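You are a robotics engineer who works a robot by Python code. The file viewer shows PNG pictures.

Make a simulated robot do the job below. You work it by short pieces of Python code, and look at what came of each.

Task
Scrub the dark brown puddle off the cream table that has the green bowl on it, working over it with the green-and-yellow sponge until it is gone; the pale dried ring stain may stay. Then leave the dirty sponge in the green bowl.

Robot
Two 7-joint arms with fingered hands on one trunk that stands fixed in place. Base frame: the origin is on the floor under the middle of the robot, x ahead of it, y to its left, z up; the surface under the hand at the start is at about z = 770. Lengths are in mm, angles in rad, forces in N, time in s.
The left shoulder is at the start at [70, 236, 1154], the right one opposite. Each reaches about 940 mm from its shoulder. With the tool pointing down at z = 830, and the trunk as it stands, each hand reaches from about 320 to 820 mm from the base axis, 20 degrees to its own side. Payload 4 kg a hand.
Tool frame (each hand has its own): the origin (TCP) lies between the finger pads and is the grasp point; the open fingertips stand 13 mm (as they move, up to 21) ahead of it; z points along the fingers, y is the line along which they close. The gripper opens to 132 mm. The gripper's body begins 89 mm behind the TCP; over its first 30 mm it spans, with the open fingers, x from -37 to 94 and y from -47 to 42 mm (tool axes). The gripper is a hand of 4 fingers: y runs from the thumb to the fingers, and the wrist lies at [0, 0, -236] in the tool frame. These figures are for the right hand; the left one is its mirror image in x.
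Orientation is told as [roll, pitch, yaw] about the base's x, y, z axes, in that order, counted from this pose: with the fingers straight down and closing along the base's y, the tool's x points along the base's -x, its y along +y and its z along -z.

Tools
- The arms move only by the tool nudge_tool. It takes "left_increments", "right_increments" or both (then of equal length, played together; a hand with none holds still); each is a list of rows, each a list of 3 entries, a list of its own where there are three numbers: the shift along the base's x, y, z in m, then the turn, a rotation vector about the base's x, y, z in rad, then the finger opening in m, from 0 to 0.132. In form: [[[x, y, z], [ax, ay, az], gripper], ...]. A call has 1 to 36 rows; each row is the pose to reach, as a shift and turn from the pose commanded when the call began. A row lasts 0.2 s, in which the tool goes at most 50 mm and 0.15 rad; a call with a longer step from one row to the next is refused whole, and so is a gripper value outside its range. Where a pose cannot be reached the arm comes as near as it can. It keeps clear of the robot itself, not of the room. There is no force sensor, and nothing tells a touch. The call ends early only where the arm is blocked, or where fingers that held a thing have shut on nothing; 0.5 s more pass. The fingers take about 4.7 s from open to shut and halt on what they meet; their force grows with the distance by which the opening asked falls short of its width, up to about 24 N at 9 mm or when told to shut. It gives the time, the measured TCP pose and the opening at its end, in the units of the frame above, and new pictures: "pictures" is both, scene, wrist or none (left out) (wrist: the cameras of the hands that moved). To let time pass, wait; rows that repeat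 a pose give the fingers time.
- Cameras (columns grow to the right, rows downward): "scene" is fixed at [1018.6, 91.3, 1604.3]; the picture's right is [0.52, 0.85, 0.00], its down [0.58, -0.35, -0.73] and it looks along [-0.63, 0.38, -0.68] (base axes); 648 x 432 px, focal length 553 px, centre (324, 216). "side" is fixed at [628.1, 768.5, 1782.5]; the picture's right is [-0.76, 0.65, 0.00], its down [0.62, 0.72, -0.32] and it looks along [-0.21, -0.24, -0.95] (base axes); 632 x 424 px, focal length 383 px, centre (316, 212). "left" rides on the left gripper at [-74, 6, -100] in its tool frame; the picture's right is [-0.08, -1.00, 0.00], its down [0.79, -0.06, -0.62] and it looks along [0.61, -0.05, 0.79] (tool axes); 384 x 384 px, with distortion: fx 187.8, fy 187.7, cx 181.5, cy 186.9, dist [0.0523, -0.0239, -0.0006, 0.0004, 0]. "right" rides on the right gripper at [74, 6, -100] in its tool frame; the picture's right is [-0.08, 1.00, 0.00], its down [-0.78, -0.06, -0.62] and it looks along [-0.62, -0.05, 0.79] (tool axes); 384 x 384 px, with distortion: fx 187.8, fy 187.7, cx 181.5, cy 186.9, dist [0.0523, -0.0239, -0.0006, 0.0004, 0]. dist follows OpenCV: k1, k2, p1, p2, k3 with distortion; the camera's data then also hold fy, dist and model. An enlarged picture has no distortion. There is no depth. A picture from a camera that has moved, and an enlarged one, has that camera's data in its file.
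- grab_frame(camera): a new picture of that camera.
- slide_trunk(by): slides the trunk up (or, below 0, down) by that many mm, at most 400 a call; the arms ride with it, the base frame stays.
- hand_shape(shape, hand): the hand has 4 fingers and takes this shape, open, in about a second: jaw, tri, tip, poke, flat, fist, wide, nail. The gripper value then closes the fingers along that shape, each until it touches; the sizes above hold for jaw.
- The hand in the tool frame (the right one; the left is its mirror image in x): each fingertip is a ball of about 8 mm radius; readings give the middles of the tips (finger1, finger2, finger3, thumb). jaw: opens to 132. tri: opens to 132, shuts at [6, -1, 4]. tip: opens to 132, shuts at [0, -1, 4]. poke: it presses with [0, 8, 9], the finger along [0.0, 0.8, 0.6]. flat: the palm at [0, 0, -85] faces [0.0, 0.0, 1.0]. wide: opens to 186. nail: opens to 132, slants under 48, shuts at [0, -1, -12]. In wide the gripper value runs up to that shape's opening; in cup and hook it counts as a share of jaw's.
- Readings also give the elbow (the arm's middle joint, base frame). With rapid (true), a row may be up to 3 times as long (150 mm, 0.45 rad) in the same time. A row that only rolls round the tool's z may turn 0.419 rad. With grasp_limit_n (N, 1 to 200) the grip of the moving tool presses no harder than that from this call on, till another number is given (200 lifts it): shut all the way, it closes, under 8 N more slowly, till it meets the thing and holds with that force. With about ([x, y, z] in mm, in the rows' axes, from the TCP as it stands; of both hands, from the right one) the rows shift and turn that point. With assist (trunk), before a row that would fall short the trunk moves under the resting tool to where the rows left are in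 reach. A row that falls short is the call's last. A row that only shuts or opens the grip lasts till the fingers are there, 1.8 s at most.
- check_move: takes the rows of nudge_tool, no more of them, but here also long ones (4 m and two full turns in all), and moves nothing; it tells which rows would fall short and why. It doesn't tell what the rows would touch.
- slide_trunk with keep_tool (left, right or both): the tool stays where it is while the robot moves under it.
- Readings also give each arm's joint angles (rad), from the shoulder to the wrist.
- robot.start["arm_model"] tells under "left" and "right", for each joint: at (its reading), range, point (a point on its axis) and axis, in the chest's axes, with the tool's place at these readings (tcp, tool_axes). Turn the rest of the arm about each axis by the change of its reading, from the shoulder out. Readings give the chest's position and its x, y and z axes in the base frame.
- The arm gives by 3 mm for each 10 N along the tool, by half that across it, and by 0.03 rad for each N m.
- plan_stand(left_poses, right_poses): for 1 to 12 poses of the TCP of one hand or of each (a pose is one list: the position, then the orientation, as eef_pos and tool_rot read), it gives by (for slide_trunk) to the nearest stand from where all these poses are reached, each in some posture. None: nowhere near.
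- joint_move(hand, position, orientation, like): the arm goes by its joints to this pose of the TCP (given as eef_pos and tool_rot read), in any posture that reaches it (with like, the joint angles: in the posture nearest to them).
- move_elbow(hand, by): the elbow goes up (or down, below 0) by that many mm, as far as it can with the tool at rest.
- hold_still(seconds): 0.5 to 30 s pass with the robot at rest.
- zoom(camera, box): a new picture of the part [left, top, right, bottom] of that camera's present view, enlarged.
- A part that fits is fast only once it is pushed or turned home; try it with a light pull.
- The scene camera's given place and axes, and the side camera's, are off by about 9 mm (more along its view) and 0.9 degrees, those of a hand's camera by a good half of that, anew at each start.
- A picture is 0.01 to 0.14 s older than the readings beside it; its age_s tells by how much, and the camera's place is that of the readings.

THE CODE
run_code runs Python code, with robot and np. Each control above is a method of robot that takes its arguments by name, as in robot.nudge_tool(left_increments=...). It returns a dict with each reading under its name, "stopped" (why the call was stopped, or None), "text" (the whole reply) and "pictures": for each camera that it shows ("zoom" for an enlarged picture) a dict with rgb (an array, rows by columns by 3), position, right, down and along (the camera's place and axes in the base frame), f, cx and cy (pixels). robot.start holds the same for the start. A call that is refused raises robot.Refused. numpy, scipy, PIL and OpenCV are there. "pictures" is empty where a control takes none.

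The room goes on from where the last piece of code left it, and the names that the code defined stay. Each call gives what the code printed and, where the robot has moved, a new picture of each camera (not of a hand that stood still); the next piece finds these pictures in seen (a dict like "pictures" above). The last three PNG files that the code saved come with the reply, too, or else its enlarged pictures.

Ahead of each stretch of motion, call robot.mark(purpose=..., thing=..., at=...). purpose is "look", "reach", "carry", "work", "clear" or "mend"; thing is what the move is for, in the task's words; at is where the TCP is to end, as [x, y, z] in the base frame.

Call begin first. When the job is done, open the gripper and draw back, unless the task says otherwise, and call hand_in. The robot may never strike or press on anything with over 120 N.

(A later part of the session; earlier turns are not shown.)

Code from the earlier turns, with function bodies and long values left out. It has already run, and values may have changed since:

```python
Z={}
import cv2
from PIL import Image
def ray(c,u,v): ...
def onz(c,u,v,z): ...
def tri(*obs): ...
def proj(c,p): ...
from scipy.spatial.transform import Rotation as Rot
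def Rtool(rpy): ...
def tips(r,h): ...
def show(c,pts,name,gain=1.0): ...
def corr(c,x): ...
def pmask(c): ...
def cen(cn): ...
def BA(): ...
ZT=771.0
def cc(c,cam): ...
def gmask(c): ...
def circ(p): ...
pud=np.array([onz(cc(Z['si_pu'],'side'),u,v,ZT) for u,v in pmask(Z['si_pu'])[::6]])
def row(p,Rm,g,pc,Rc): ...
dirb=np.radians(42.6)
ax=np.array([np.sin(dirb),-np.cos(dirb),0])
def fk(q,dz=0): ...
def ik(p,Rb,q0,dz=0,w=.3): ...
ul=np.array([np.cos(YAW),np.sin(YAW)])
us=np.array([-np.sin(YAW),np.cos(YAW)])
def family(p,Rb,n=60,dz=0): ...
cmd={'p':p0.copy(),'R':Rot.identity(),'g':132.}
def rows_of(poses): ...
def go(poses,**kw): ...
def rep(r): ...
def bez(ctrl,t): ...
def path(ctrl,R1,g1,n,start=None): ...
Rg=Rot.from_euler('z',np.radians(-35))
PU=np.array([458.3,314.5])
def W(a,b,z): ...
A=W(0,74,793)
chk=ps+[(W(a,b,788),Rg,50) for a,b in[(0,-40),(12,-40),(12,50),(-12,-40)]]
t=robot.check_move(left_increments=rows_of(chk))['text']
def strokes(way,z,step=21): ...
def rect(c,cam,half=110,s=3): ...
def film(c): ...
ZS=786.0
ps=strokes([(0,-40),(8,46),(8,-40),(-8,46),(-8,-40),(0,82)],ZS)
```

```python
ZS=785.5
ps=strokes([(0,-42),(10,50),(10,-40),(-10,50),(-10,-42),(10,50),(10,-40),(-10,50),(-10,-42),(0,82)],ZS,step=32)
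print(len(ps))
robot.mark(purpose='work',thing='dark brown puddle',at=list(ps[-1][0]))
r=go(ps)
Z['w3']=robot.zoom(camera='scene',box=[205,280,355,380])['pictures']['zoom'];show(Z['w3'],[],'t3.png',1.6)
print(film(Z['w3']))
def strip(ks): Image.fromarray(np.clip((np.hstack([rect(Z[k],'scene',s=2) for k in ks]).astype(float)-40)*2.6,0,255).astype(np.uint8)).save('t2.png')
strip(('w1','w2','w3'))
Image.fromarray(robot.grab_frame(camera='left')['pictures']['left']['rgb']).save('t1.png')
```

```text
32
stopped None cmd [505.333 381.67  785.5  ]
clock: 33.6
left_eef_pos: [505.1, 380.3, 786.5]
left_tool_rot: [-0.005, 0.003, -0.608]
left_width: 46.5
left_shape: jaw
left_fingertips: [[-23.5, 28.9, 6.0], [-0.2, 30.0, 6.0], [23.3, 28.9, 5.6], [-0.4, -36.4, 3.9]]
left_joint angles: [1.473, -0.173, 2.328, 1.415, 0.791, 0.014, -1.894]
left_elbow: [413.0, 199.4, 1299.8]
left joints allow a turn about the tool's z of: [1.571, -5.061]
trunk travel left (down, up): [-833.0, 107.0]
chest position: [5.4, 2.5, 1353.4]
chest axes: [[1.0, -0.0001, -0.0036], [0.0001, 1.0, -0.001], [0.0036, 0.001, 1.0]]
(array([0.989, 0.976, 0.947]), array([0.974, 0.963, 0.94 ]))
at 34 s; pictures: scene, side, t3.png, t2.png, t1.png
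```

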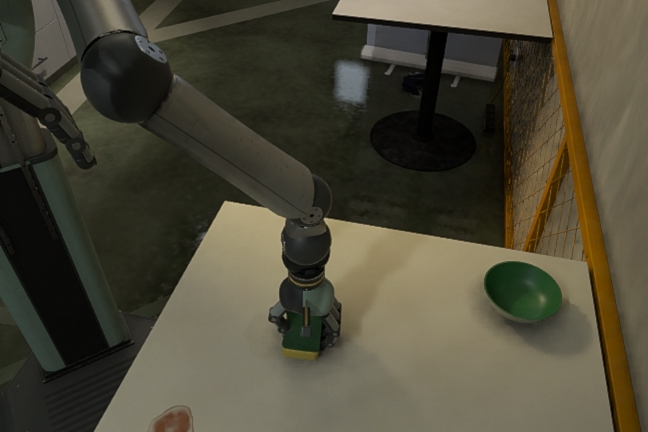

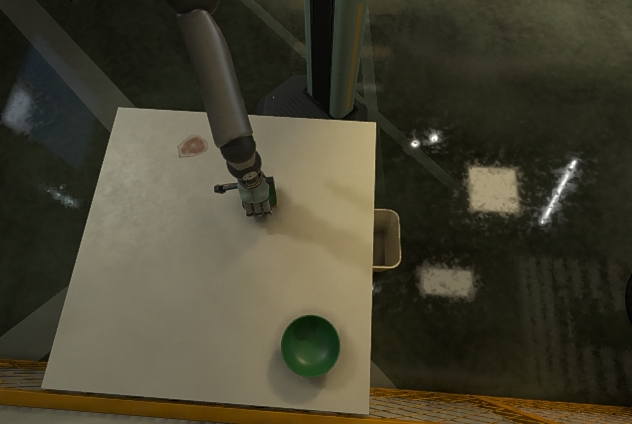

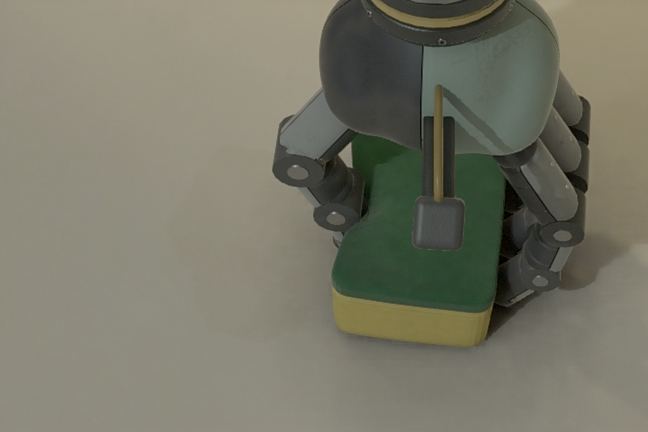

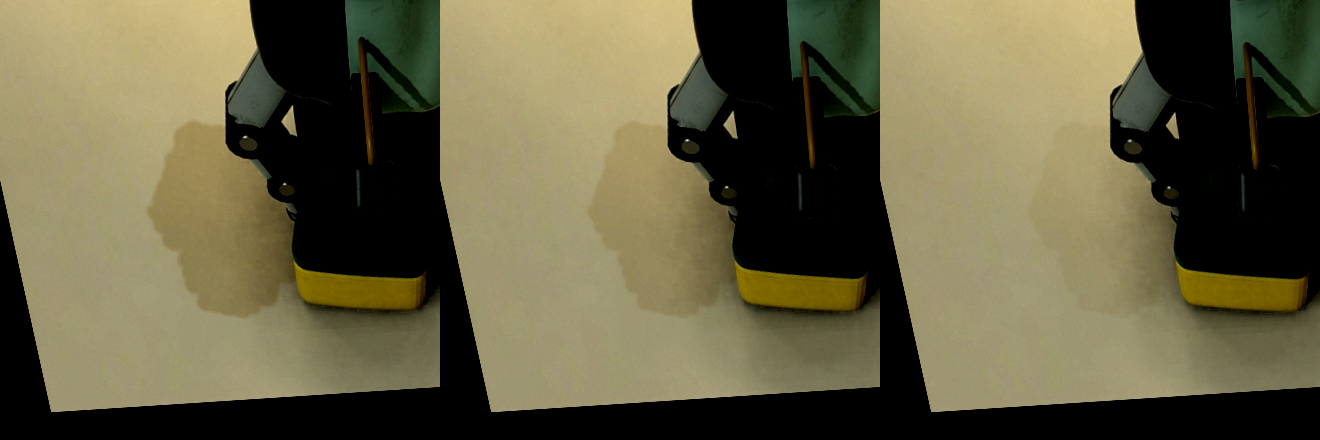

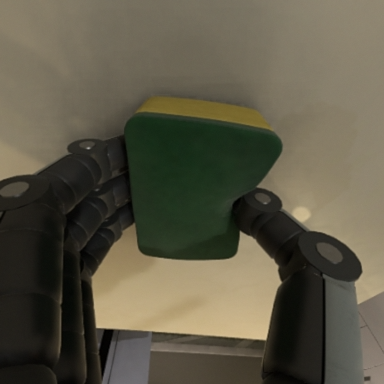

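```python
ZS=785.3
ps=strokes([(0,-47),(10,44),(10,-43),(-10,44),(-10,-48),(10,44),(10,-43),(-10,44),(-10,-48),(0,82)],ZS,step=32)
t=robot.check_move(left_increments=rows_of(ps))['text'];print(len(ps),t)
assert 'every row' in t
robot.mark(purpose='work',thing='dark brown puddle',at=list(ps[-1][0]))
r=go(ps)
Z['w4']=robot.zoom(camera='scene',box=[205,280,355,380])['pictures']['zoom'];show(Z['w4'],[],'t3.png',1.6)
print(film(Z['w4']))
strip(('w2','w3','w4'))
Image.fromarray(robot.grab_frame(camera='left')['pictures']['left']['rgb']).save('t1.png')
```

```text
34 every row is in reach
left fingertips at the last pose, as now bent (base frame): [[539.0, 390.0, 779.0], [522.0, 405.0, 779.0], [502.0, 417.0, 779.0], [484.0, 351.0, 781.0]]
stopped None cmd [505.333 381.67  785.3  ]
clock: 40.8
left_eef_pos: [506.4, 378.6, 785.8]
left_tool_rot: [-0.003, 0.003, -0.608]
left_width: 46.0
left_shape: jaw
left_fingertips: [[-23.5, 28.9, 6.0], [-0.2, 28.8, 6.4], [23.3, 28.9, 5.6], [-0.4, -36.4, 3.9]]
left_joint angles: [1.484, -0.169, 2.344, 1.415, 0.78, 0.024, -1.899]
left_elbow: [413.8, 197.9, 1300.5]
left joints allow a turn about the tool's z of: [1.571, -5.061]
trunk travel left (down, up): [-833.0, 107.0]
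chest position: [4.0, 0.9, 1352.7]
chest axes: [[1.0, 0.0, -0.0036], [0.0, 1.0, -0.001], [0.0036, 0.001, 1.0]]
(array([1.003, 0.994, 0.982]), array([0.993, 0.99 , 0.976]))
at 41 s; pictures: scene, side, t3.png, t2.png, t1.png
```

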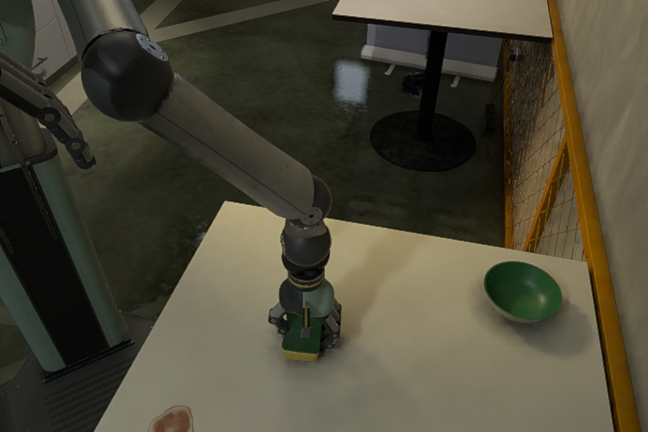

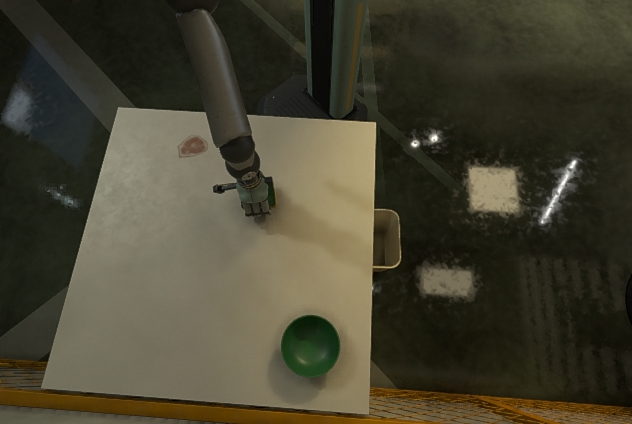

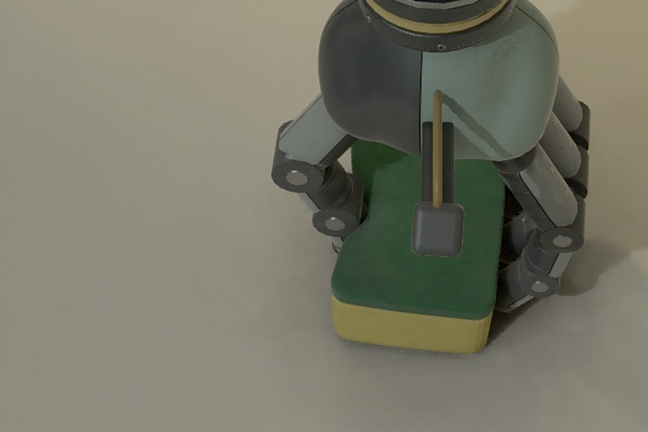

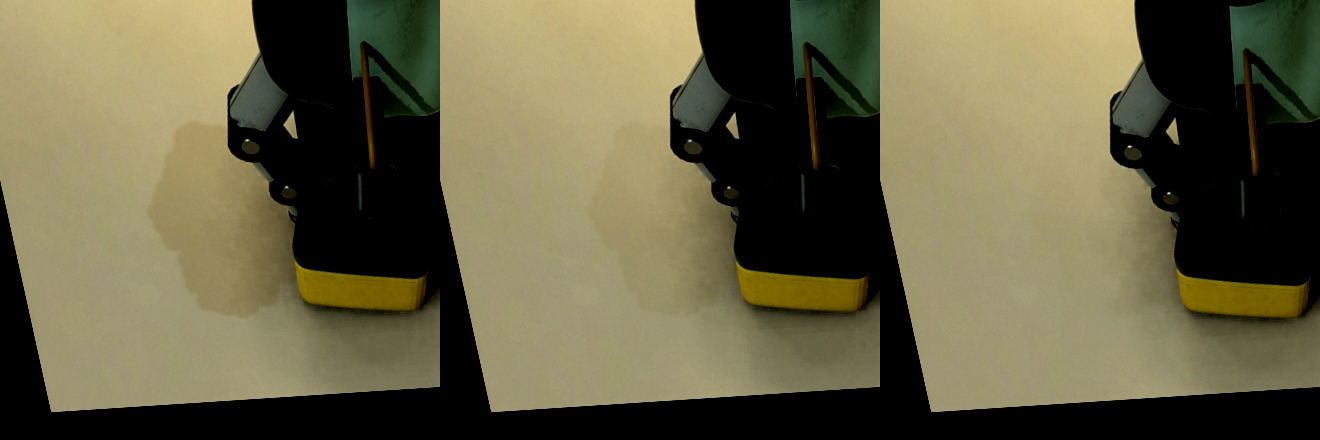

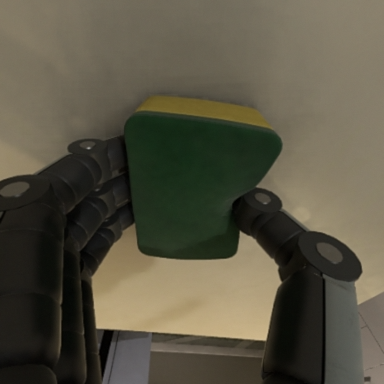

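```python
def avg(cam,box,n=4):
    cs=[robot.zoom(camera=cam,box=box)['pictures']['zoom'] for _ in range(n)]
    c=dict(cs[0]);c['rgb']=np.mean([x['rgb'] for x in cs],0).astype(np.float32);return c
def chroma(im,span=.06):
    a=cv2.GaussianBlur(im.astype(np.float32),(0,0),1.5)+1;q=np.log(a[...,2]/a[...,0]);m=np.median(q[150:300,100:220])
    return np.repeat(np.clip((q-m)/span*127+128,0,255).astype(np.uint8)[...,None],3,2)
def outline(im,s=2,half=110):
    im=np.ascontiguousarray(im);d=pud[:,:2]-PU
    for a,b in list(zip(d@ul,d@us))[::3]: cv2.circle(im,(int((b+half)*s),int((a+half)*s)),1,(255,0,0),-1)
    return im
def inspect(views,name='t.png'):
    top=[];bot=[]
    for cam,box in views:
        im=rect(avg(cam,box),cam,s=2);top.append(outline(np.clip(im*1.6,0,255).astype(np.uint8)));bot.append(outline(chroma(im)))
    Image.fromarray(np.vstack([np.hstack(top),np.hstack(bot)])).save(name)
inspect([('scene',[205,280,355,380]),('left',[230,80,384,250]),('right',[250,0,330,70])])
```

```text
at 41 s; pictures: t.png
```

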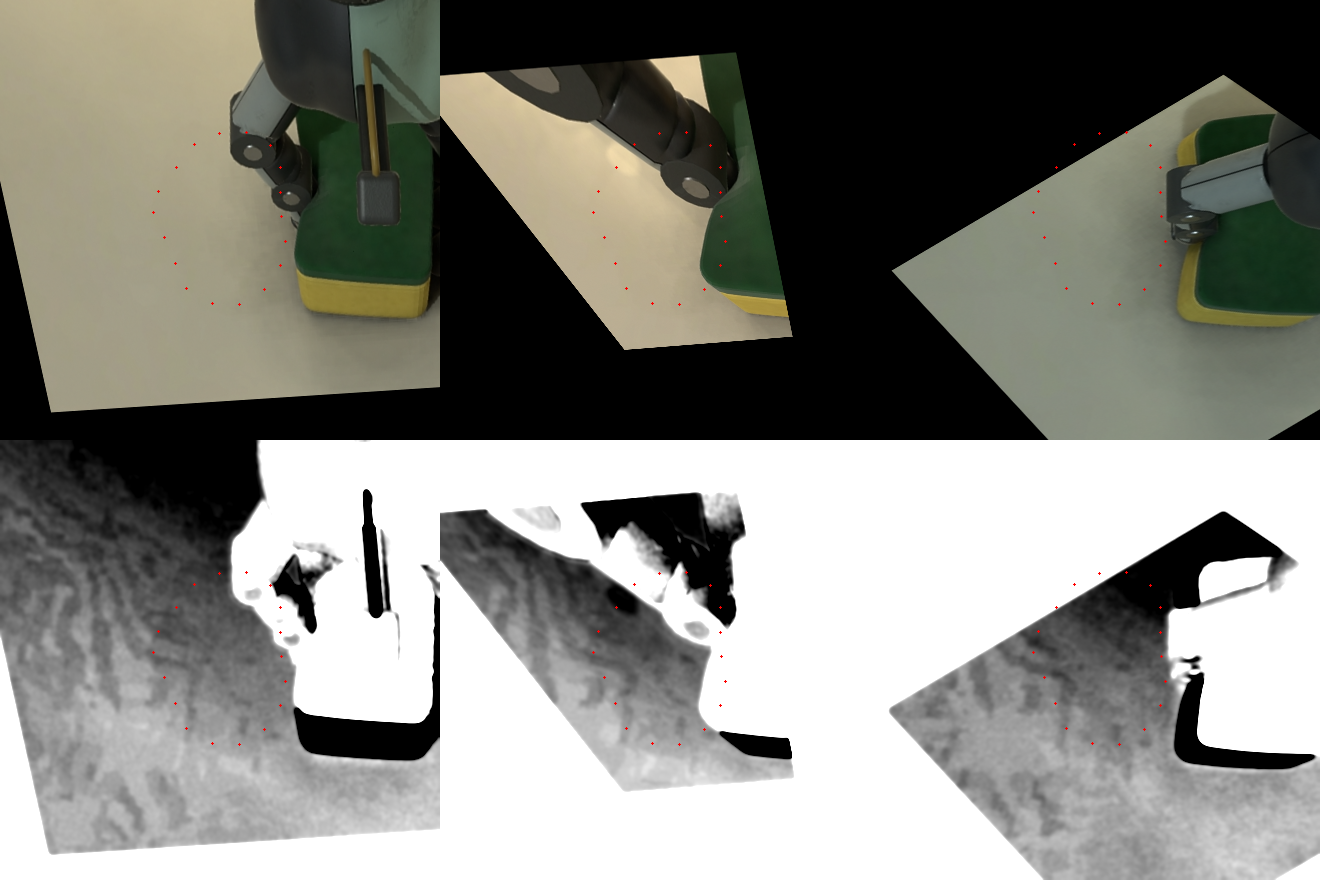

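```python
ZS=785.5
ps=strokes([(0,-46),(10,50),(10,-42),(-10,50),(-10,-46),(-4,50),(4,-44),(0,82)],ZS,step=33)
robot.mark(purpose='work',thing='dark brown puddle',at=list(ps[-1][0]))
r=go(ps)
Z['w5']=robot.zoom(camera='scene',box=[205,280,355,380])['pictures']['zoom']
print(film(Z['w5']))
Image.fromarray(robot.grab_frame(camera='left')['pictures']['left']['rgb']).save('t1.png')
inspect([('scene',[205,280,355,380]),('left',[230,80,384,250]),('right',[250,0,330,70])])
```

```text
stopped None cmd [505.333 381.67  785.5  ]
clock: 46.4
left_eef_pos: [506.3, 379.4, 787.1]
left_tool_rot: [-0.005, 0.003, -0.606]
left_width: 46.5
left_shape: jaw
left_fingertips: [[-23.7, 29.2, 5.6], [-0.7, 30.3, 6.7], [23.3, 28.9, 5.6], [-0.4, -36.4, 3.9]]
left_joint angles: [1.471, -0.176, 2.32, 1.41, 0.799, 0.016, -1.885]
left_elbow: [409.5, 197.2, 1298.4]
left joints allow a turn about the tool's z of: [1.571, -5.061]
trunk travel left (down, up): [-833.0, 107.0]
chest position: [4.6, 2.0, 1354.6]
chest axes: [[1.0, 0.0, -0.0038], [0.0, 1.0, -0.0011], [0.0038, 0.0011, 1.0]]
(array([1.003, 0.993, 0.982]), array([0.995, 0.993, 0.98 ]))
at 46 s; pictures: scene, side, t1.png, t.png
```

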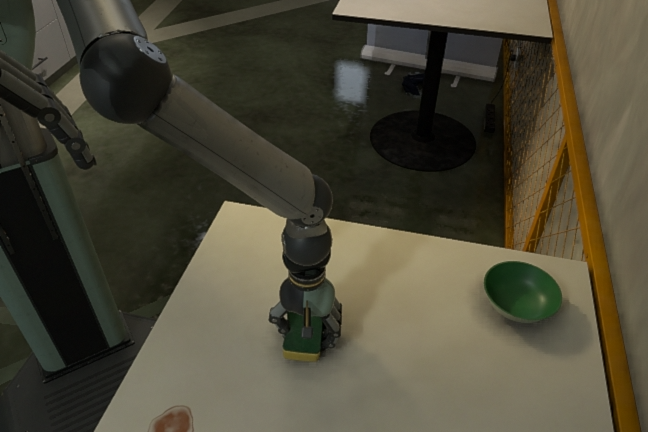

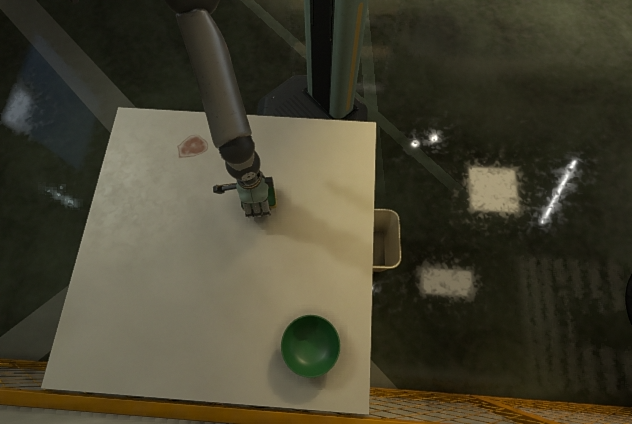

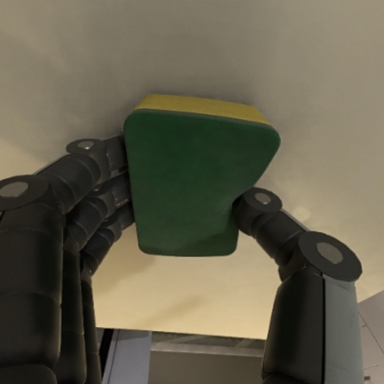

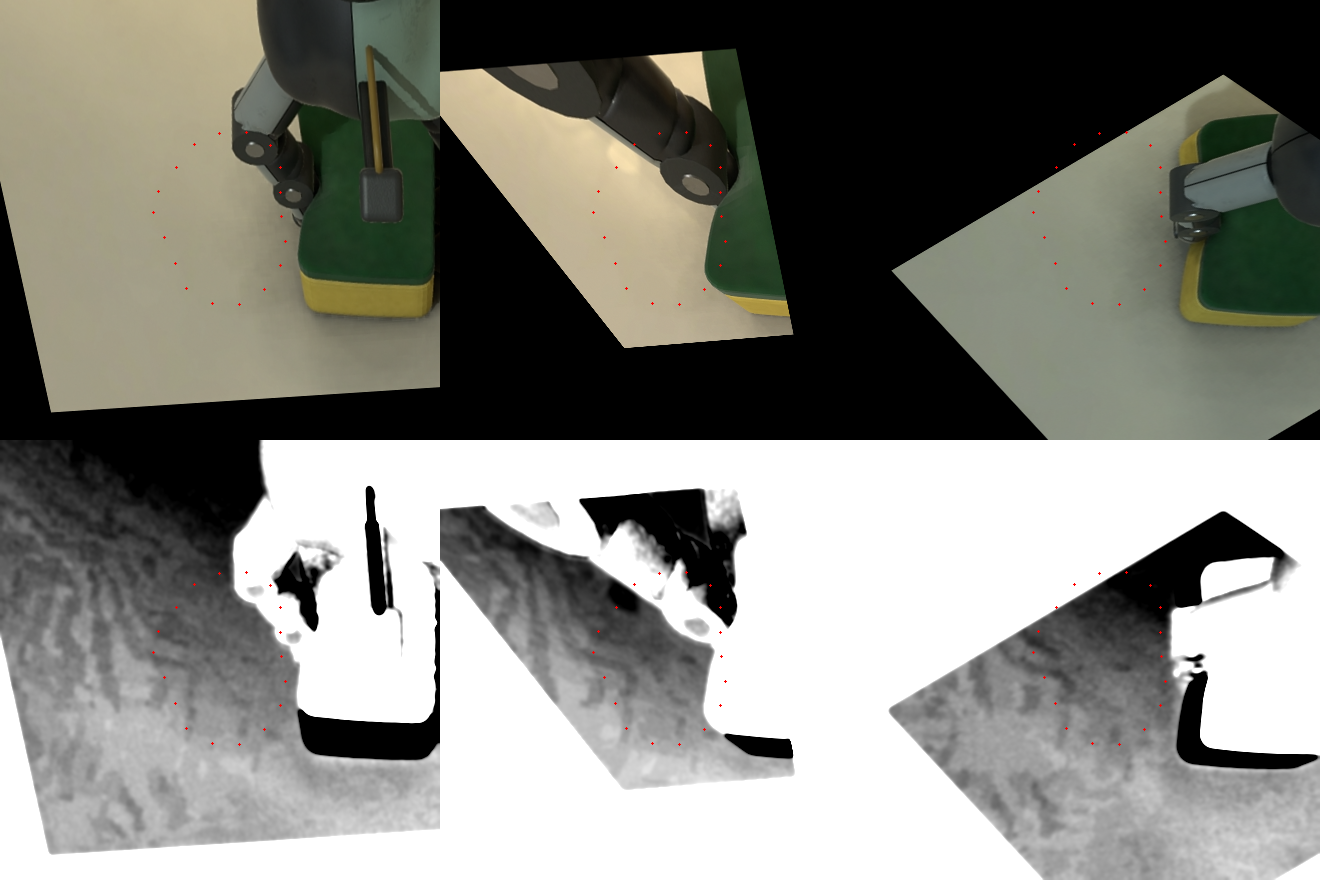

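```python
cb=cc(Z['sc_bowl'],'scene');cs=cc(Z['si_bowl'],'side')
for z in [814,816,818,820]:
    print(z,[circ(np.array([onz(c,u,v,z) for u,v in gmask(c)[::5]])) for c in(cb,cs)])
BW=np.array([647.2,765.8])
sil=[(165,290),(195,322),(230,347),(270,364),(330,374),(380,369)]
for z in range(815,769,-5): print(z,[round(np.linalg.norm(onz(cb,u,v,z)[:2]-BW),1) for u,v in sil])
show(robot.zoom(camera='scene',box=[470,245,580,335])['pictures']['zoom'],[],'t1.png',2.2)
show(robot.zoom(camera='side',box=[265,305,355,385])['pictures']['zoom'],[],'t2.png',2.2)
Ry=Rot.from_euler('z',dirb-np.pi/2)
for down in [200,260]:
  for lean in [20,23,26,29]:
    Rb=Rot.from_rotvec(ax*np.radians(lean))*Ry
    q,e=ik(np.array([*BW,820]),Rb,np.array([1.6,.7,2.3,.6,.8,.6,-2.2]),200-down)
    t=robot.check_move(left_increments=rows_of([(cmd['p']+[0,0,60],Rg,50),(np.array([*BW,865+down]),Rb,50),(np.array([*BW,818+down]),Rb,50)]))['text'].split('\n')[0]
    print(down,lean,q.round(2),round(e,1),t[:150])
```

```text
814 [(array([645.9, 768. ]), np.float64(71.2), np.float64(0.17)), (array([647.3, 765.5]), np.float64(71.3), np.float64(0.16))]
816 [(array([646.8, 766.3]), np.float64(71.1), np.float64(0.17)), (array([647.3, 765.5]), np.float64(71.1), np.float64(0.16))]
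818 [(array([647.8, 764.6]), np.float64(70.9), np.float64(0.17)), (array([647.2, 765.5]), np.float64(71.0), np.float64(0.15))]
820 [(array([648.7, 762.9]), np.float64(70.7), np.float64(0.17)), (array([647.2, 765.5]), np.float64(70.8), np.float64(0.15))]
815 [np.float64(75.9), np.float64(78.5), np.float64(80.2), np.float64(80.1), np.float64(77.9), np.float64(74.6)]
810 [np.float64(72.2), np.float64(74.4), np.float64(75.9), np.float64(75.8), np.float64(73.9), np.float64(71.1)]
805 [np.float64(68.6), np.float64(70.3), np.float64(71.6), np.float64(71.5), np.float64(69.8), np.float64(67.7)]
800 [np.float64(65.2), np.float64(66.3), np.float64(67.3), np.float64(67.1), np.float64(65.8), np.float64(64.4)]
795 [np.float64(61.8), np.float64(62.3), np.float64(63.0), np.float64(62.8), np.float64(61.9), np.float64(61.3)]
790 [np.float64(58.7), np.float64(58.4), np.float64(58.7), np.float64(58.5), np.float64(58.1), np.float64(58.4)]
785 [np.float64(55.6), np.float64(54.5), np.float64(54.4), np.float64(54.2), np.float64(54.3), np.float64(55.7)]
780 [np.float64(52.8), np.float64(50.7), np.float64(50.1), np.float64(49.8), np.float64(50.6), np.float64(53.2)]
775 [np.float64(50.2), np.float64(47.0), np.float64(45.9), np.float64(45.5), np.float64(47.1), np.float64(51.0)]
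770 [np.float64(47.9), np.float64(43.5), np.float64(41.7), np.float64(41.2), np.float64(43.7), np.float64(49.1)]
200 20 [ 1.59  0.71  2.56  0.33  0.68  0.68 -2.41] 17.5 left hand would fall short: row 2, 3 (row 2: joint 3 at its end (1 is at the shoulder); short by 24.0 mm and 0.017 rad; another posture of the arm rea
200 23 [ 1.57  0.71  2.56  0.32  0.67  0.65 -2.41] 7.8 left hand would fall short: row 3 (row 3: joint 3 at its end (1 is at the shoulder); short by 35.0 mm and 0.0 rad; another posture of the arm reaches 
200 26 [ 1.57  0.7   2.5   0.34  0.67  0.57 -2.37] 0.0 every row is in reach
200 29 [ 1.62  0.6   2.28  0.52  0.72  0.35 -2.29] 0.0 every row is in reach
260 20 [ 1.72  0.71  2.56  0.36  0.68  0.79 -2.46] 12.1 left hand would fall short: row 2, 3 (row 2: joint 3 at its end (1 is at the shoulder); short by 18.0 mm and 0.017 rad; another posture of the arm rea
260 23 [ 1.71  0.72  2.56  0.35  0.66  0.76 -2.47] 2.1 every row is in reach
260 26 [ 1.72  0.66  2.32  0.42  0.79  0.56 -2.3 ] 0.0 every row is in reach
260 29 [ 1.76  0.56  2.19  0.61  0.77  0.38 -2.31] 0.0 every row is in reach
at 46 s; pictures: scene, side, t1.png, t2.png
```

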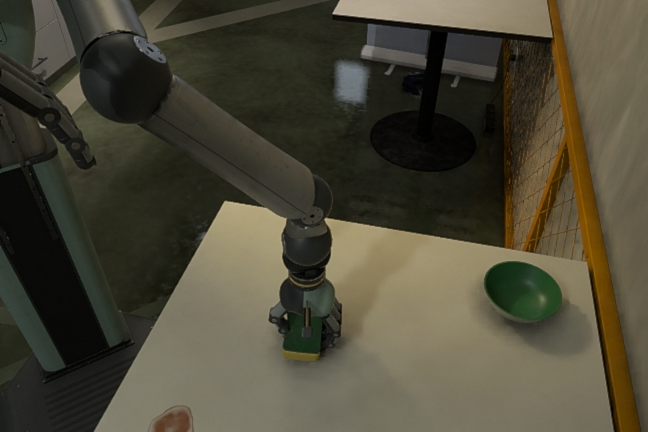

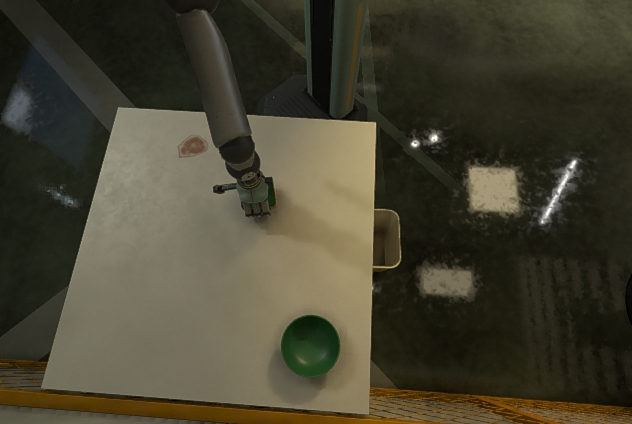

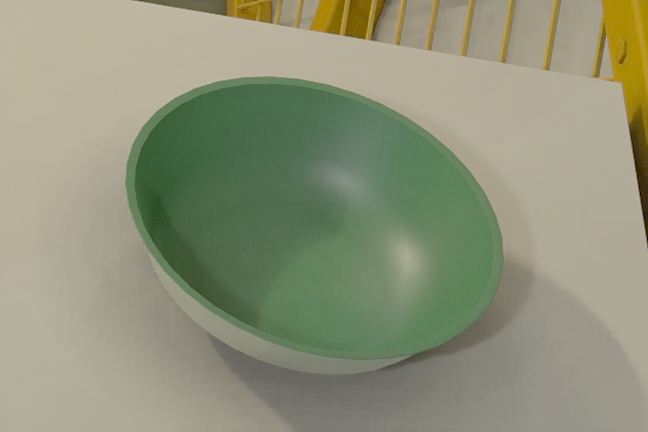

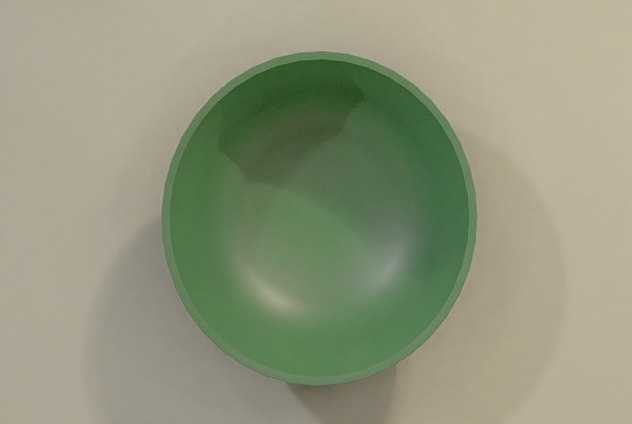

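```python
er=np.array([np.cos(dirb),np.sin(dirb)])
def B(rad,z): return np.array([*(BW+rad*er),z])
Rb=Rot.from_rotvec(ax*np.radians(25.5))*Ry
M=B(-50,890)
ps=path([cmd['p']+[0,0,90],[570,620,900],M],Rb,50,13)
t=robot.check_move(left_increments=rows_of(ps+[(M+[0,0,270],Rb,50),(B(3,870+270),Rb,50),(B(6,819+270),Rb,50)]))['text'];print(t)
assert 'every row' in t
robot.mark(purpose='carry',thing='dirty sponge',at=list(B(6,820)))
r=go(ps)
inspect([('scene',[195,275,360,385]),('side',[200,130,332,230]),('right',[240,0,340,80])])
Z['cl']=robot.zoom(camera='scene',box=[130,200,470,430])['pictures']['zoom'];show(Z['cl'],[],'t2.png',1.3)
```

```text
every row is in reach
left fingertips at the last pose, as now bent (base frame): [[688.0, 771.0, 1096.0], [673.0, 788.0, 1096.0], [656.0, 805.0, 1096.0], [628.0, 747.0, 1069.0]]
stopped None cmd [610.395 731.956 890.   ]
clock: 50.1
left_eef_pos: [610.1, 732.0, 888.0]
left_tool_rot: [0.44, 0.0, -0.826]
left_width: 47.3
left_shape: jaw
left_fingertips: [[-22.6, 29.6, 5.9], [-0.7, 30.3, 6.7], [23.3, 28.9, 5.6], [-0.4, -36.4, 3.9]]
left_joint angles: [1.365, 0.487, 2.119, 0.606, 0.756, 0.042, -2.082]
left_elbow: [356.4, 424.2, 1276.4]
left joints allow a turn about the tool's z of: [5.585, -5.411]
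trunk travel left (down, up): [-833.0, 107.0]
chest position: [5.7, 4.1, 1353.0]
chest axes: [[1.0, 0.0, -0.0039], [-0.0001, 1.0, -0.0025], [0.0039, 0.0025, 1.0]]
at 50 s; pictures: scene, left, side, t.png, t2.png
```

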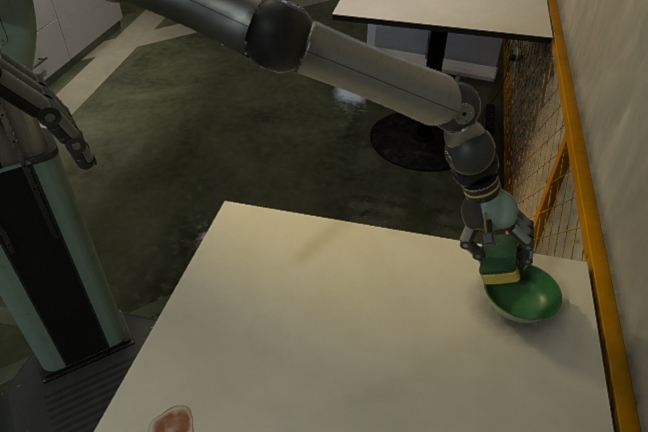

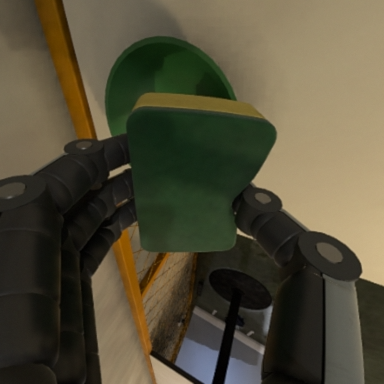

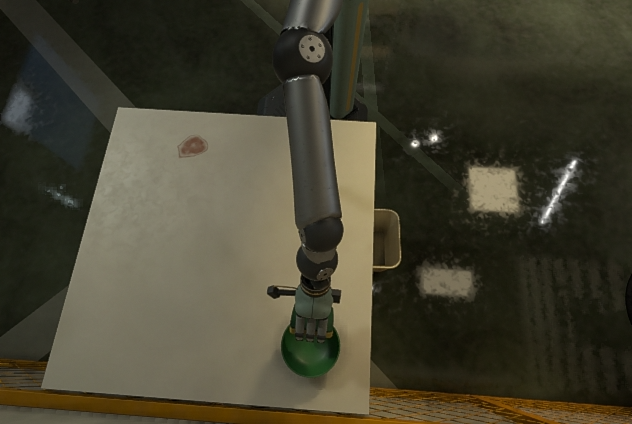

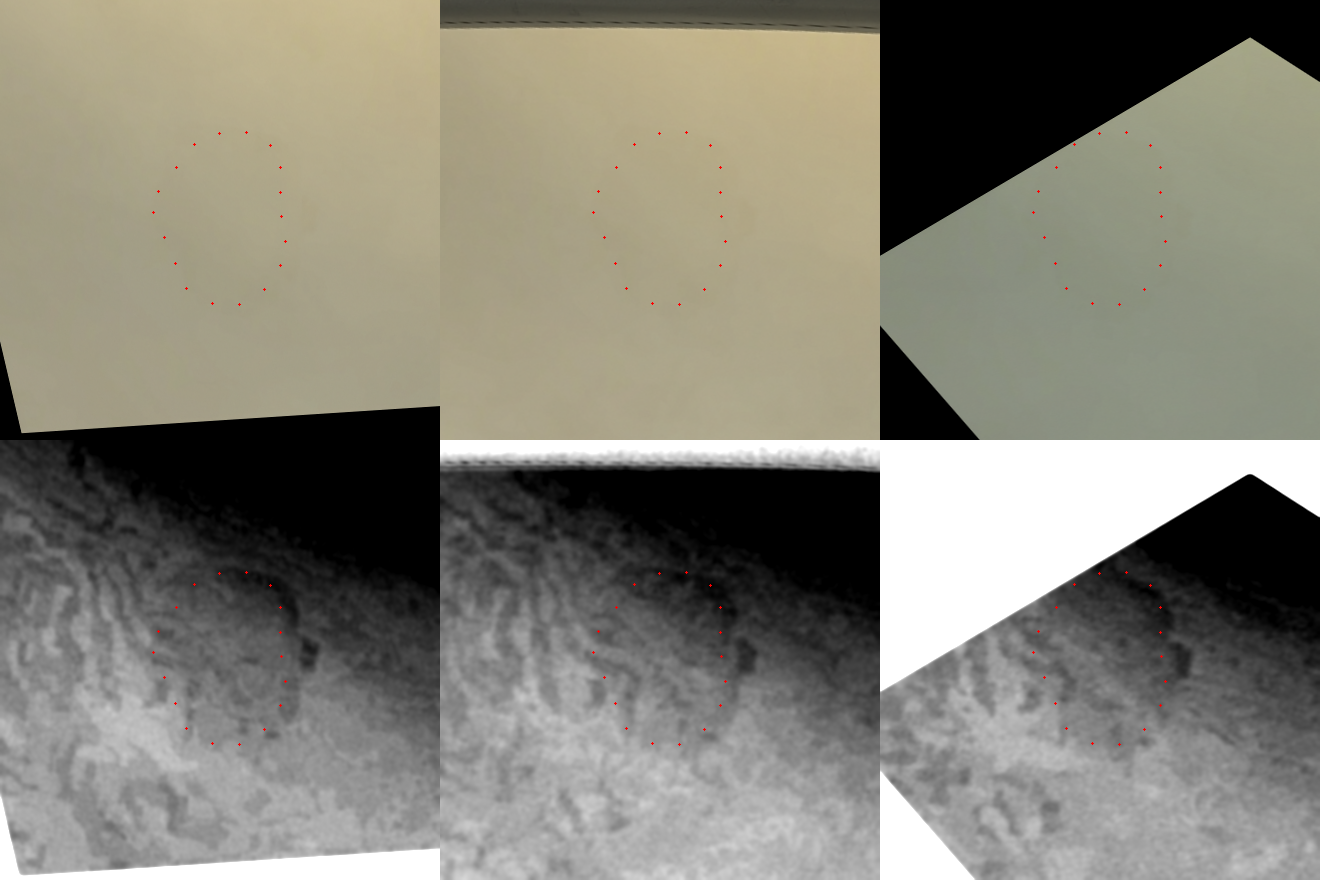

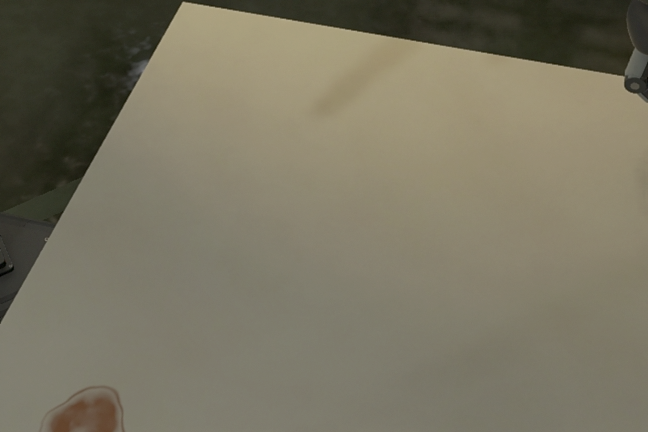

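```python
def hp(im):
    a=np.log(cv2.GaussianBlur(im.astype(np.float32),(0,0),2)+1);return a
outs=[];D={}
for nm,cam,box in [('sc_pu','scene',[210,300,315,370]),('si_pu','side',[160,115,300,215])]:
    now=avg(cam,box,6)
    a=hp(rect(Z[nm],cam,half=70,s=3));b=hp(rect(now,cam,half=70,s=3))
    row_=[]
    for q in (a[...,2]-a[...,0],b[...,2]-b[...,0],b[...,2]):
        m=np.median(q[150:270,365:385]);row_.append(np.clip((q-m)/.07*127+128,0,255).astype(np.uint8))
    outs.append(np.hstack(row_));D[nm]=b
    print(nm,(b[195:210,::12].mean(0)-b[195:210,372:384].mean((0,1)))[:,2].round(3))
Image.fromarray(np.vstack(outs)).save('t.png')
a=robot.zoom(camera='scene',box=[225,300,325,367])['pictures']['zoom'];show(a,[],'t2.png',1.3)
```

```text
sc_pu [-0.054 -0.038 -0.044 -0.051 -0.04  -0.032 -0.033 -0.037 -0.039 -0.048
 -0.041 -0.038 -0.035 -0.034 -0.034 -0.032 -0.03  -0.021 -0.015 -0.011
 -0.015 -0.015 -0.012 -0.011 -0.01  -0.009 -0.011 -0.01  -0.025 -0.028
 -0.006  0.001  0.    -0.001 -0.001]
si_pu [-0.051 -0.039 -0.045 -0.052 -0.04  -0.035 -0.033 -0.039 -0.036 -0.043
 -0.033 -0.025 -0.024 -0.023 -0.023 -0.023 -0.024 -0.017 -0.012 -0.009
 -0.01  -0.014 -0.01  -0.013 -0.018 -0.023 -0.017 -0.013 -0.035 -0.034
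 -0.005  0.    -0.     0.001  0.   ]
at 50 s; pictures: t.png, t2.png
```

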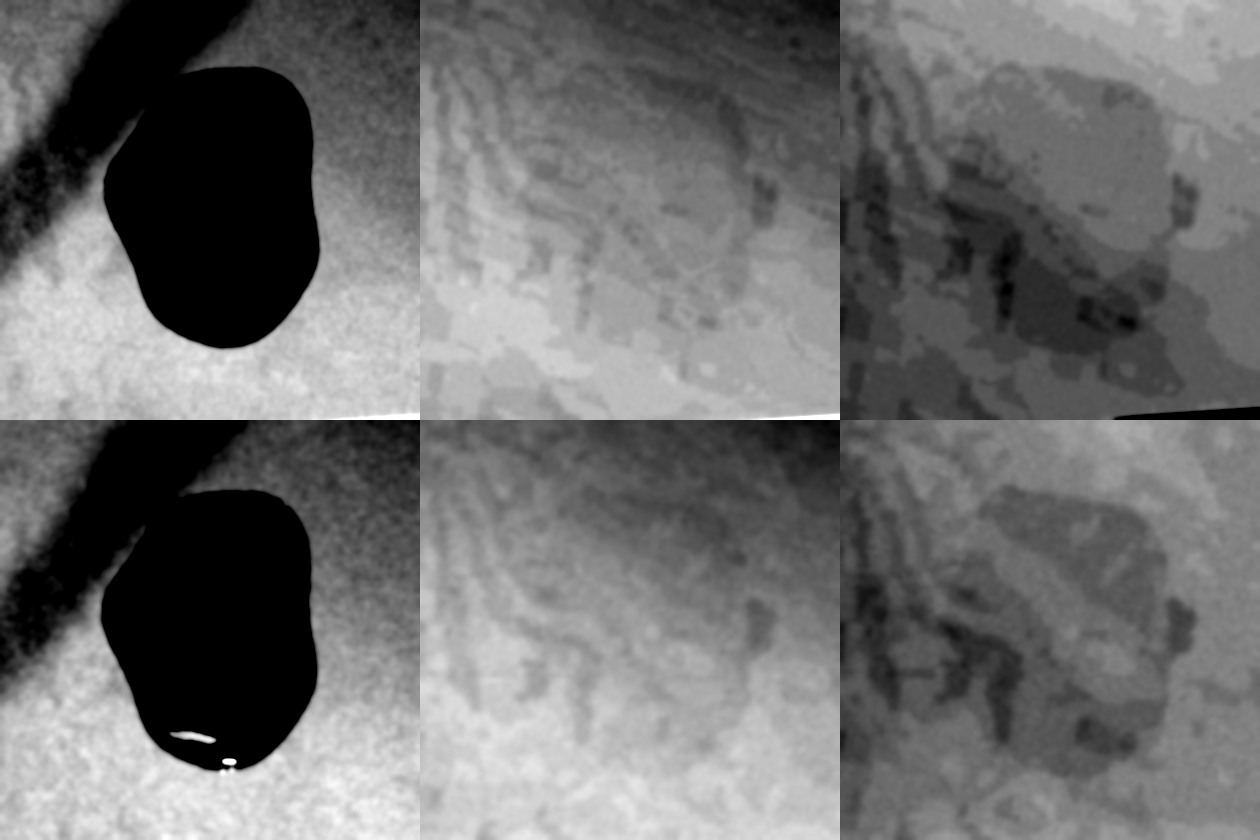

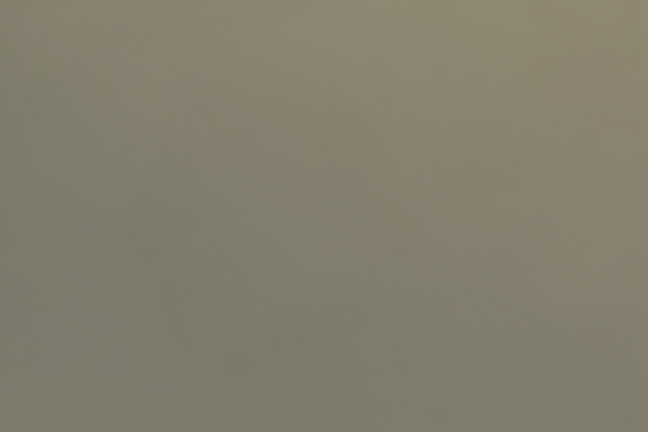

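```python
robot.mark(purpose='carry',thing='dirty sponge',at=list(B(6,820)))
r=robot.slide_trunk(by=-260,keep_tool='left');rep(r)
print(r['right_eef_pos'])
Z['bL']=robot.zoom(camera='left',box=[85,20,295,270])['pictures']['zoom']
th=np.linspace(0,2*np.pi,40)
show(cc(Z['bL'],'left'),[[BW[0]+71*np.cos(t),BW[1]+71*np.sin(t),817] for t in th],'t1.png',1.5)
```

```text
stopped None cmd [610.395 731.956 890.   ]
clock: 54.5
left_eef_pos: [608.5, 730.0, 890.4]
left_tool_rot: [0.441, 0.0, -0.825]
left_width: 47.3
left_shape: jaw
left_fingertips: [[-22.6, 29.6, 5.9], [-0.7, 30.3, 6.7], [23.3, 28.9, 5.6], [-0.4, -36.4, 3.9]]
left_joint angles: [1.888, 0.356, 1.812, 0.932, 1.08, 0.194, -2.225]
left_elbow: [373.8, 385.1, 1188.0]
trunk travel left (down, up): [-573.0, 367.0]
chest position: [6.0, 2.2, 1095.0]
chest axes: [[1.0, 0.0, -0.004], [0.0, 1.0, -0.0023], [0.004, 0.0023, 1.0]]
[559.0, 43.0, 1064.9]
at 54 s; pictures: scene, right, side, t1.png
```

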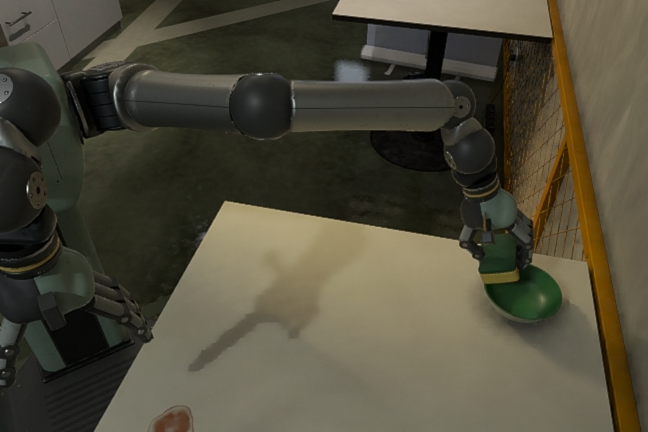

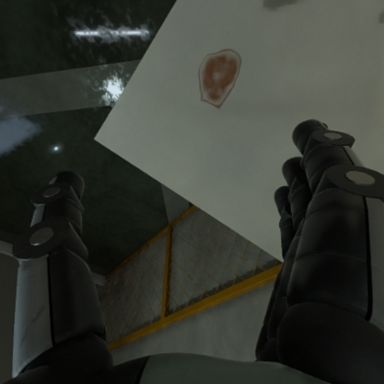

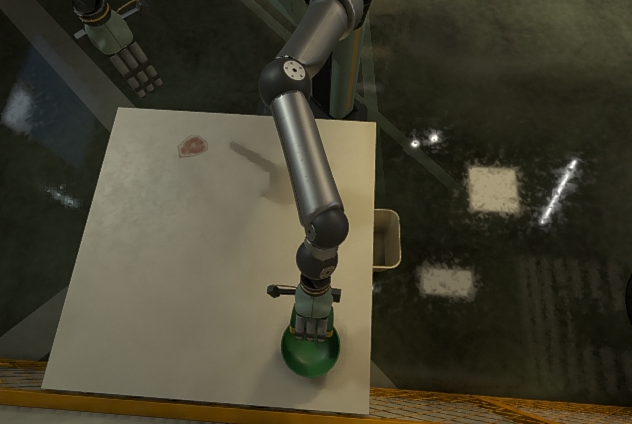

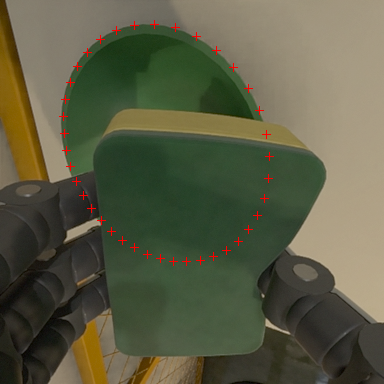

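```python
E=B(8,820)
ps=path([B(6,885),E],Rb,50,8)
t=robot.check_move(left_increments=rows_of(ps))['text'];print(t)
assert 'every row' in t
robot.mark(purpose='carry',thing='dirty sponge',at=list(E))
r=go(ps)
a=robot.zoom(camera='scene',box=[455,235,590,335])['pictures']['zoom']
rim=[[BW[0]+71*np.cos(t),BW[1]+71*np.sin(t),817] for t in th]
show(cc(a,'scene'),rim,'t1.png',1.8)
```

```text
every row is in reach
left fingertips at the last pose, as now bent (base frame): [[690.0, 774.0, 827.0], [674.0, 791.0, 827.0], [658.0, 807.0, 826.0], [630.0, 750.0, 800.0]]
stopped None cmd [653.089 771.215 820.   ]
clock: 57.3
left_eef_pos: [652.1, 769.3, 817.7]
left_tool_rot: [0.441, 0.001, -0.825]
left_width: 47.3
left_shape: jaw
left_fingertips: [[-22.6, 29.6, 5.9], [-0.7, 30.3, 6.7], [23.3, 28.9, 5.6], [-0.4, -36.4, 3.9]]
left_joint angles: [1.691, 0.709, 2.429, 0.328, 0.759, 0.658, -2.34]
left_elbow: [322.6, 476.7, 1101.0]
left joints allow a turn about the tool's z of: [0.698, -5.585]
trunk travel left (down, up): [-573.0, 367.0]
chest position: [6.0, 2.6, 1095.0]
chest axes: [[1.0, 0.0, -0.0039], [0.0, 1.0, -0.0027], [0.0039, 0.0027, 1.0]]
at 57 s; pictures: scene, left, side, t1.png
```

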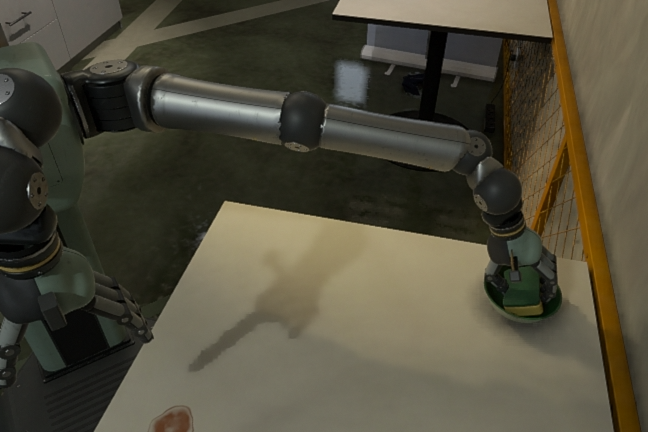

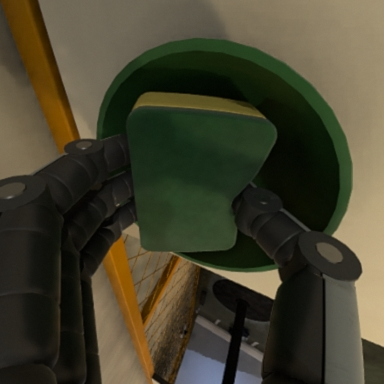

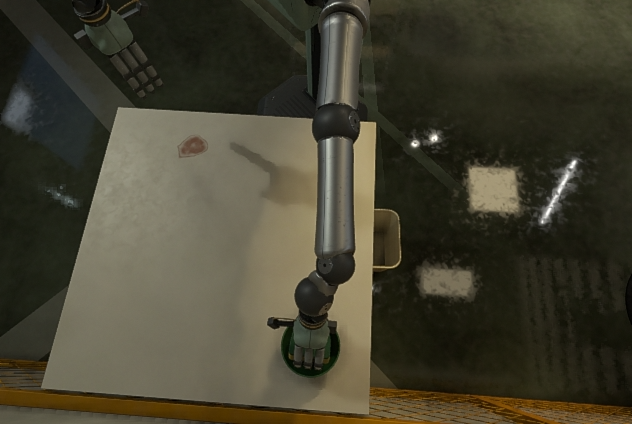

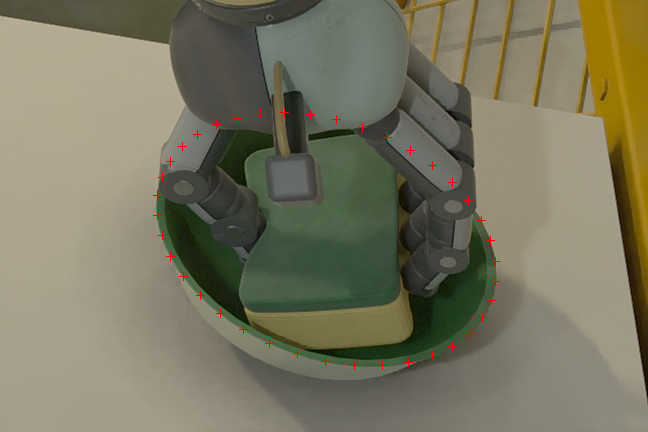

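```python
END=B(-70,960)
robot.mark(purpose='clear',thing='dirty sponge',at=list(END))
r=go([(B(8,820+z),Rb,g) for z,g in[(.5,56),(1.2,62),(2,67),(2.8,72),(3.5,77)]])
a=robot.zoom(camera='scene',box=[455,235,590,335])['pictures']['zoom']
show(cc(a,'scene'),rim,'t1.png',1.8)
Image.fromarray(robot.grab_frame(camera='left')['pictures']['left']['rgb']).save('t2.png')
```

```text
stopped None cmd [653.089 771.215 823.5  ]
clock: 59.6
left_eef_pos: [653.3, 770.3, 823.6]
left_tool_rot: [0.441, 0.001, -0.825]
left_width: 74.6
left_shape: jaw
left_fingertips: [[-22.9, 45.8, 5.5], [-0.4, 46.2, 5.2], [23.1, 46.1, 5.0], [-0.3, -47.3, 3.0]]
left_joint angles: [1.702, 0.709, 2.428, 0.325, 0.763, 0.668, -2.339]
left_elbow: [322.4, 478.5, 1105.1]
left joints allow a turn about the tool's z of: [0.698, -5.585]
trunk travel left (down, up): [-573.0, 367.0]
chest position: [6.0, 2.5, 1095.0]
chest axes: [[1.0, 0.0, -0.0039], [0.0, 1.0, -0.0026], [0.0039, 0.0026, 1.0]]
at 60 s; pictures: scene, left, side, t1.png, t2.png
```

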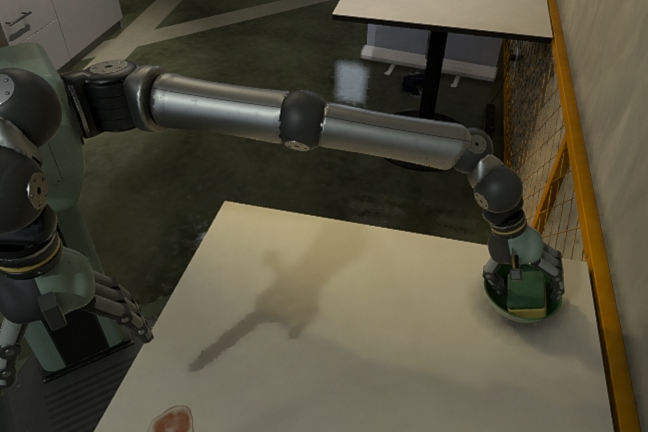

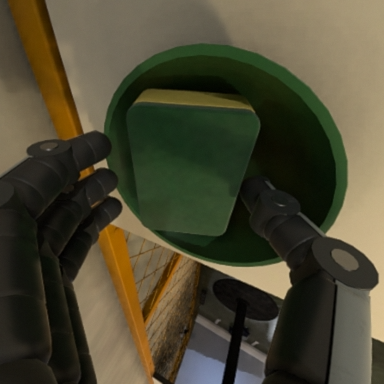

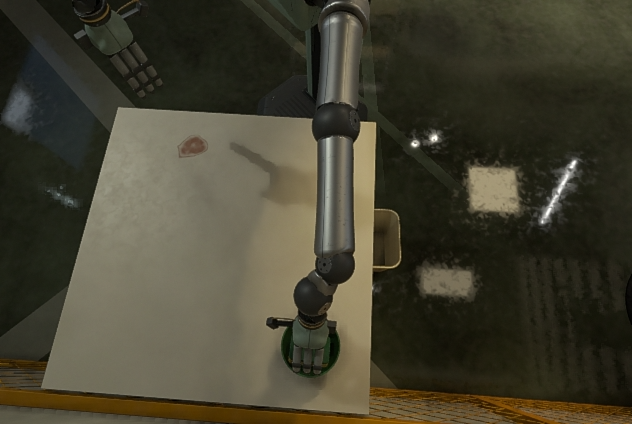

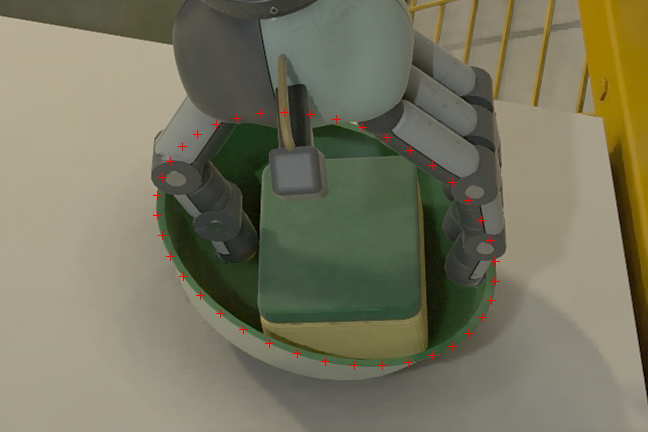

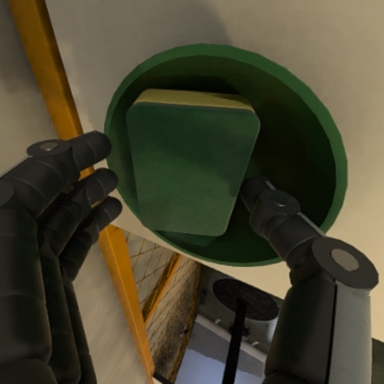

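```python
END=B(-95,965)
ps=path([B(-8,905),END],Rb,77,11)
gs=[77,77,79,85,92,99,106,113,120,126,132]
ps=[(p,Rm,g) for (p,Rm,_),g in zip(ps,gs)]
robot.mark(purpose='clear',thing='dirty sponge',at=list(END))
r=go(ps)
a=robot.zoom(camera='scene',box=[455,235,590,335])['pictures']['zoom'];show(cc(a,'scene'),rim,'t1.png',1.8)
a=robot.zoom(camera='side',box=[30,95,420,420])['pictures']['zoom'];show(a,[],'t2.png',1.3)
```

```text
stopped None cmd [577.271 701.497 965.   ]
clock: 62.9
left_eef_pos: [577.5, 700.9, 966.1]
left_tool_rot: [0.443, 0.002, -0.825]
left_width: 131.5
left_shape: jaw
left_fingertips: [[-23.4, 74.3, 5.3], [0.2, 74.2, 5.7], [22.7, 74.2, 4.6], [0.1, -74.6, 4.6]]
left_joint angles: [2.059, 0.225, 1.744, 1.168, 1.138, 0.258, -2.344]
left_elbow: [366.0, 342.6, 1244.7]
left joints allow a turn about the tool's z of: [0.873, -6.109]
trunk travel left (down, up): [-573.0, 367.0]
chest position: [5.9, 2.0, 1095.0]
chest axes: [[1.0, 0.0, -0.0039], [0.0, 1.0, -0.0022], [0.0039, 0.0022, 1.0]]
at 63 s; pictures: scene, left, side, t1.png, t2.png
```

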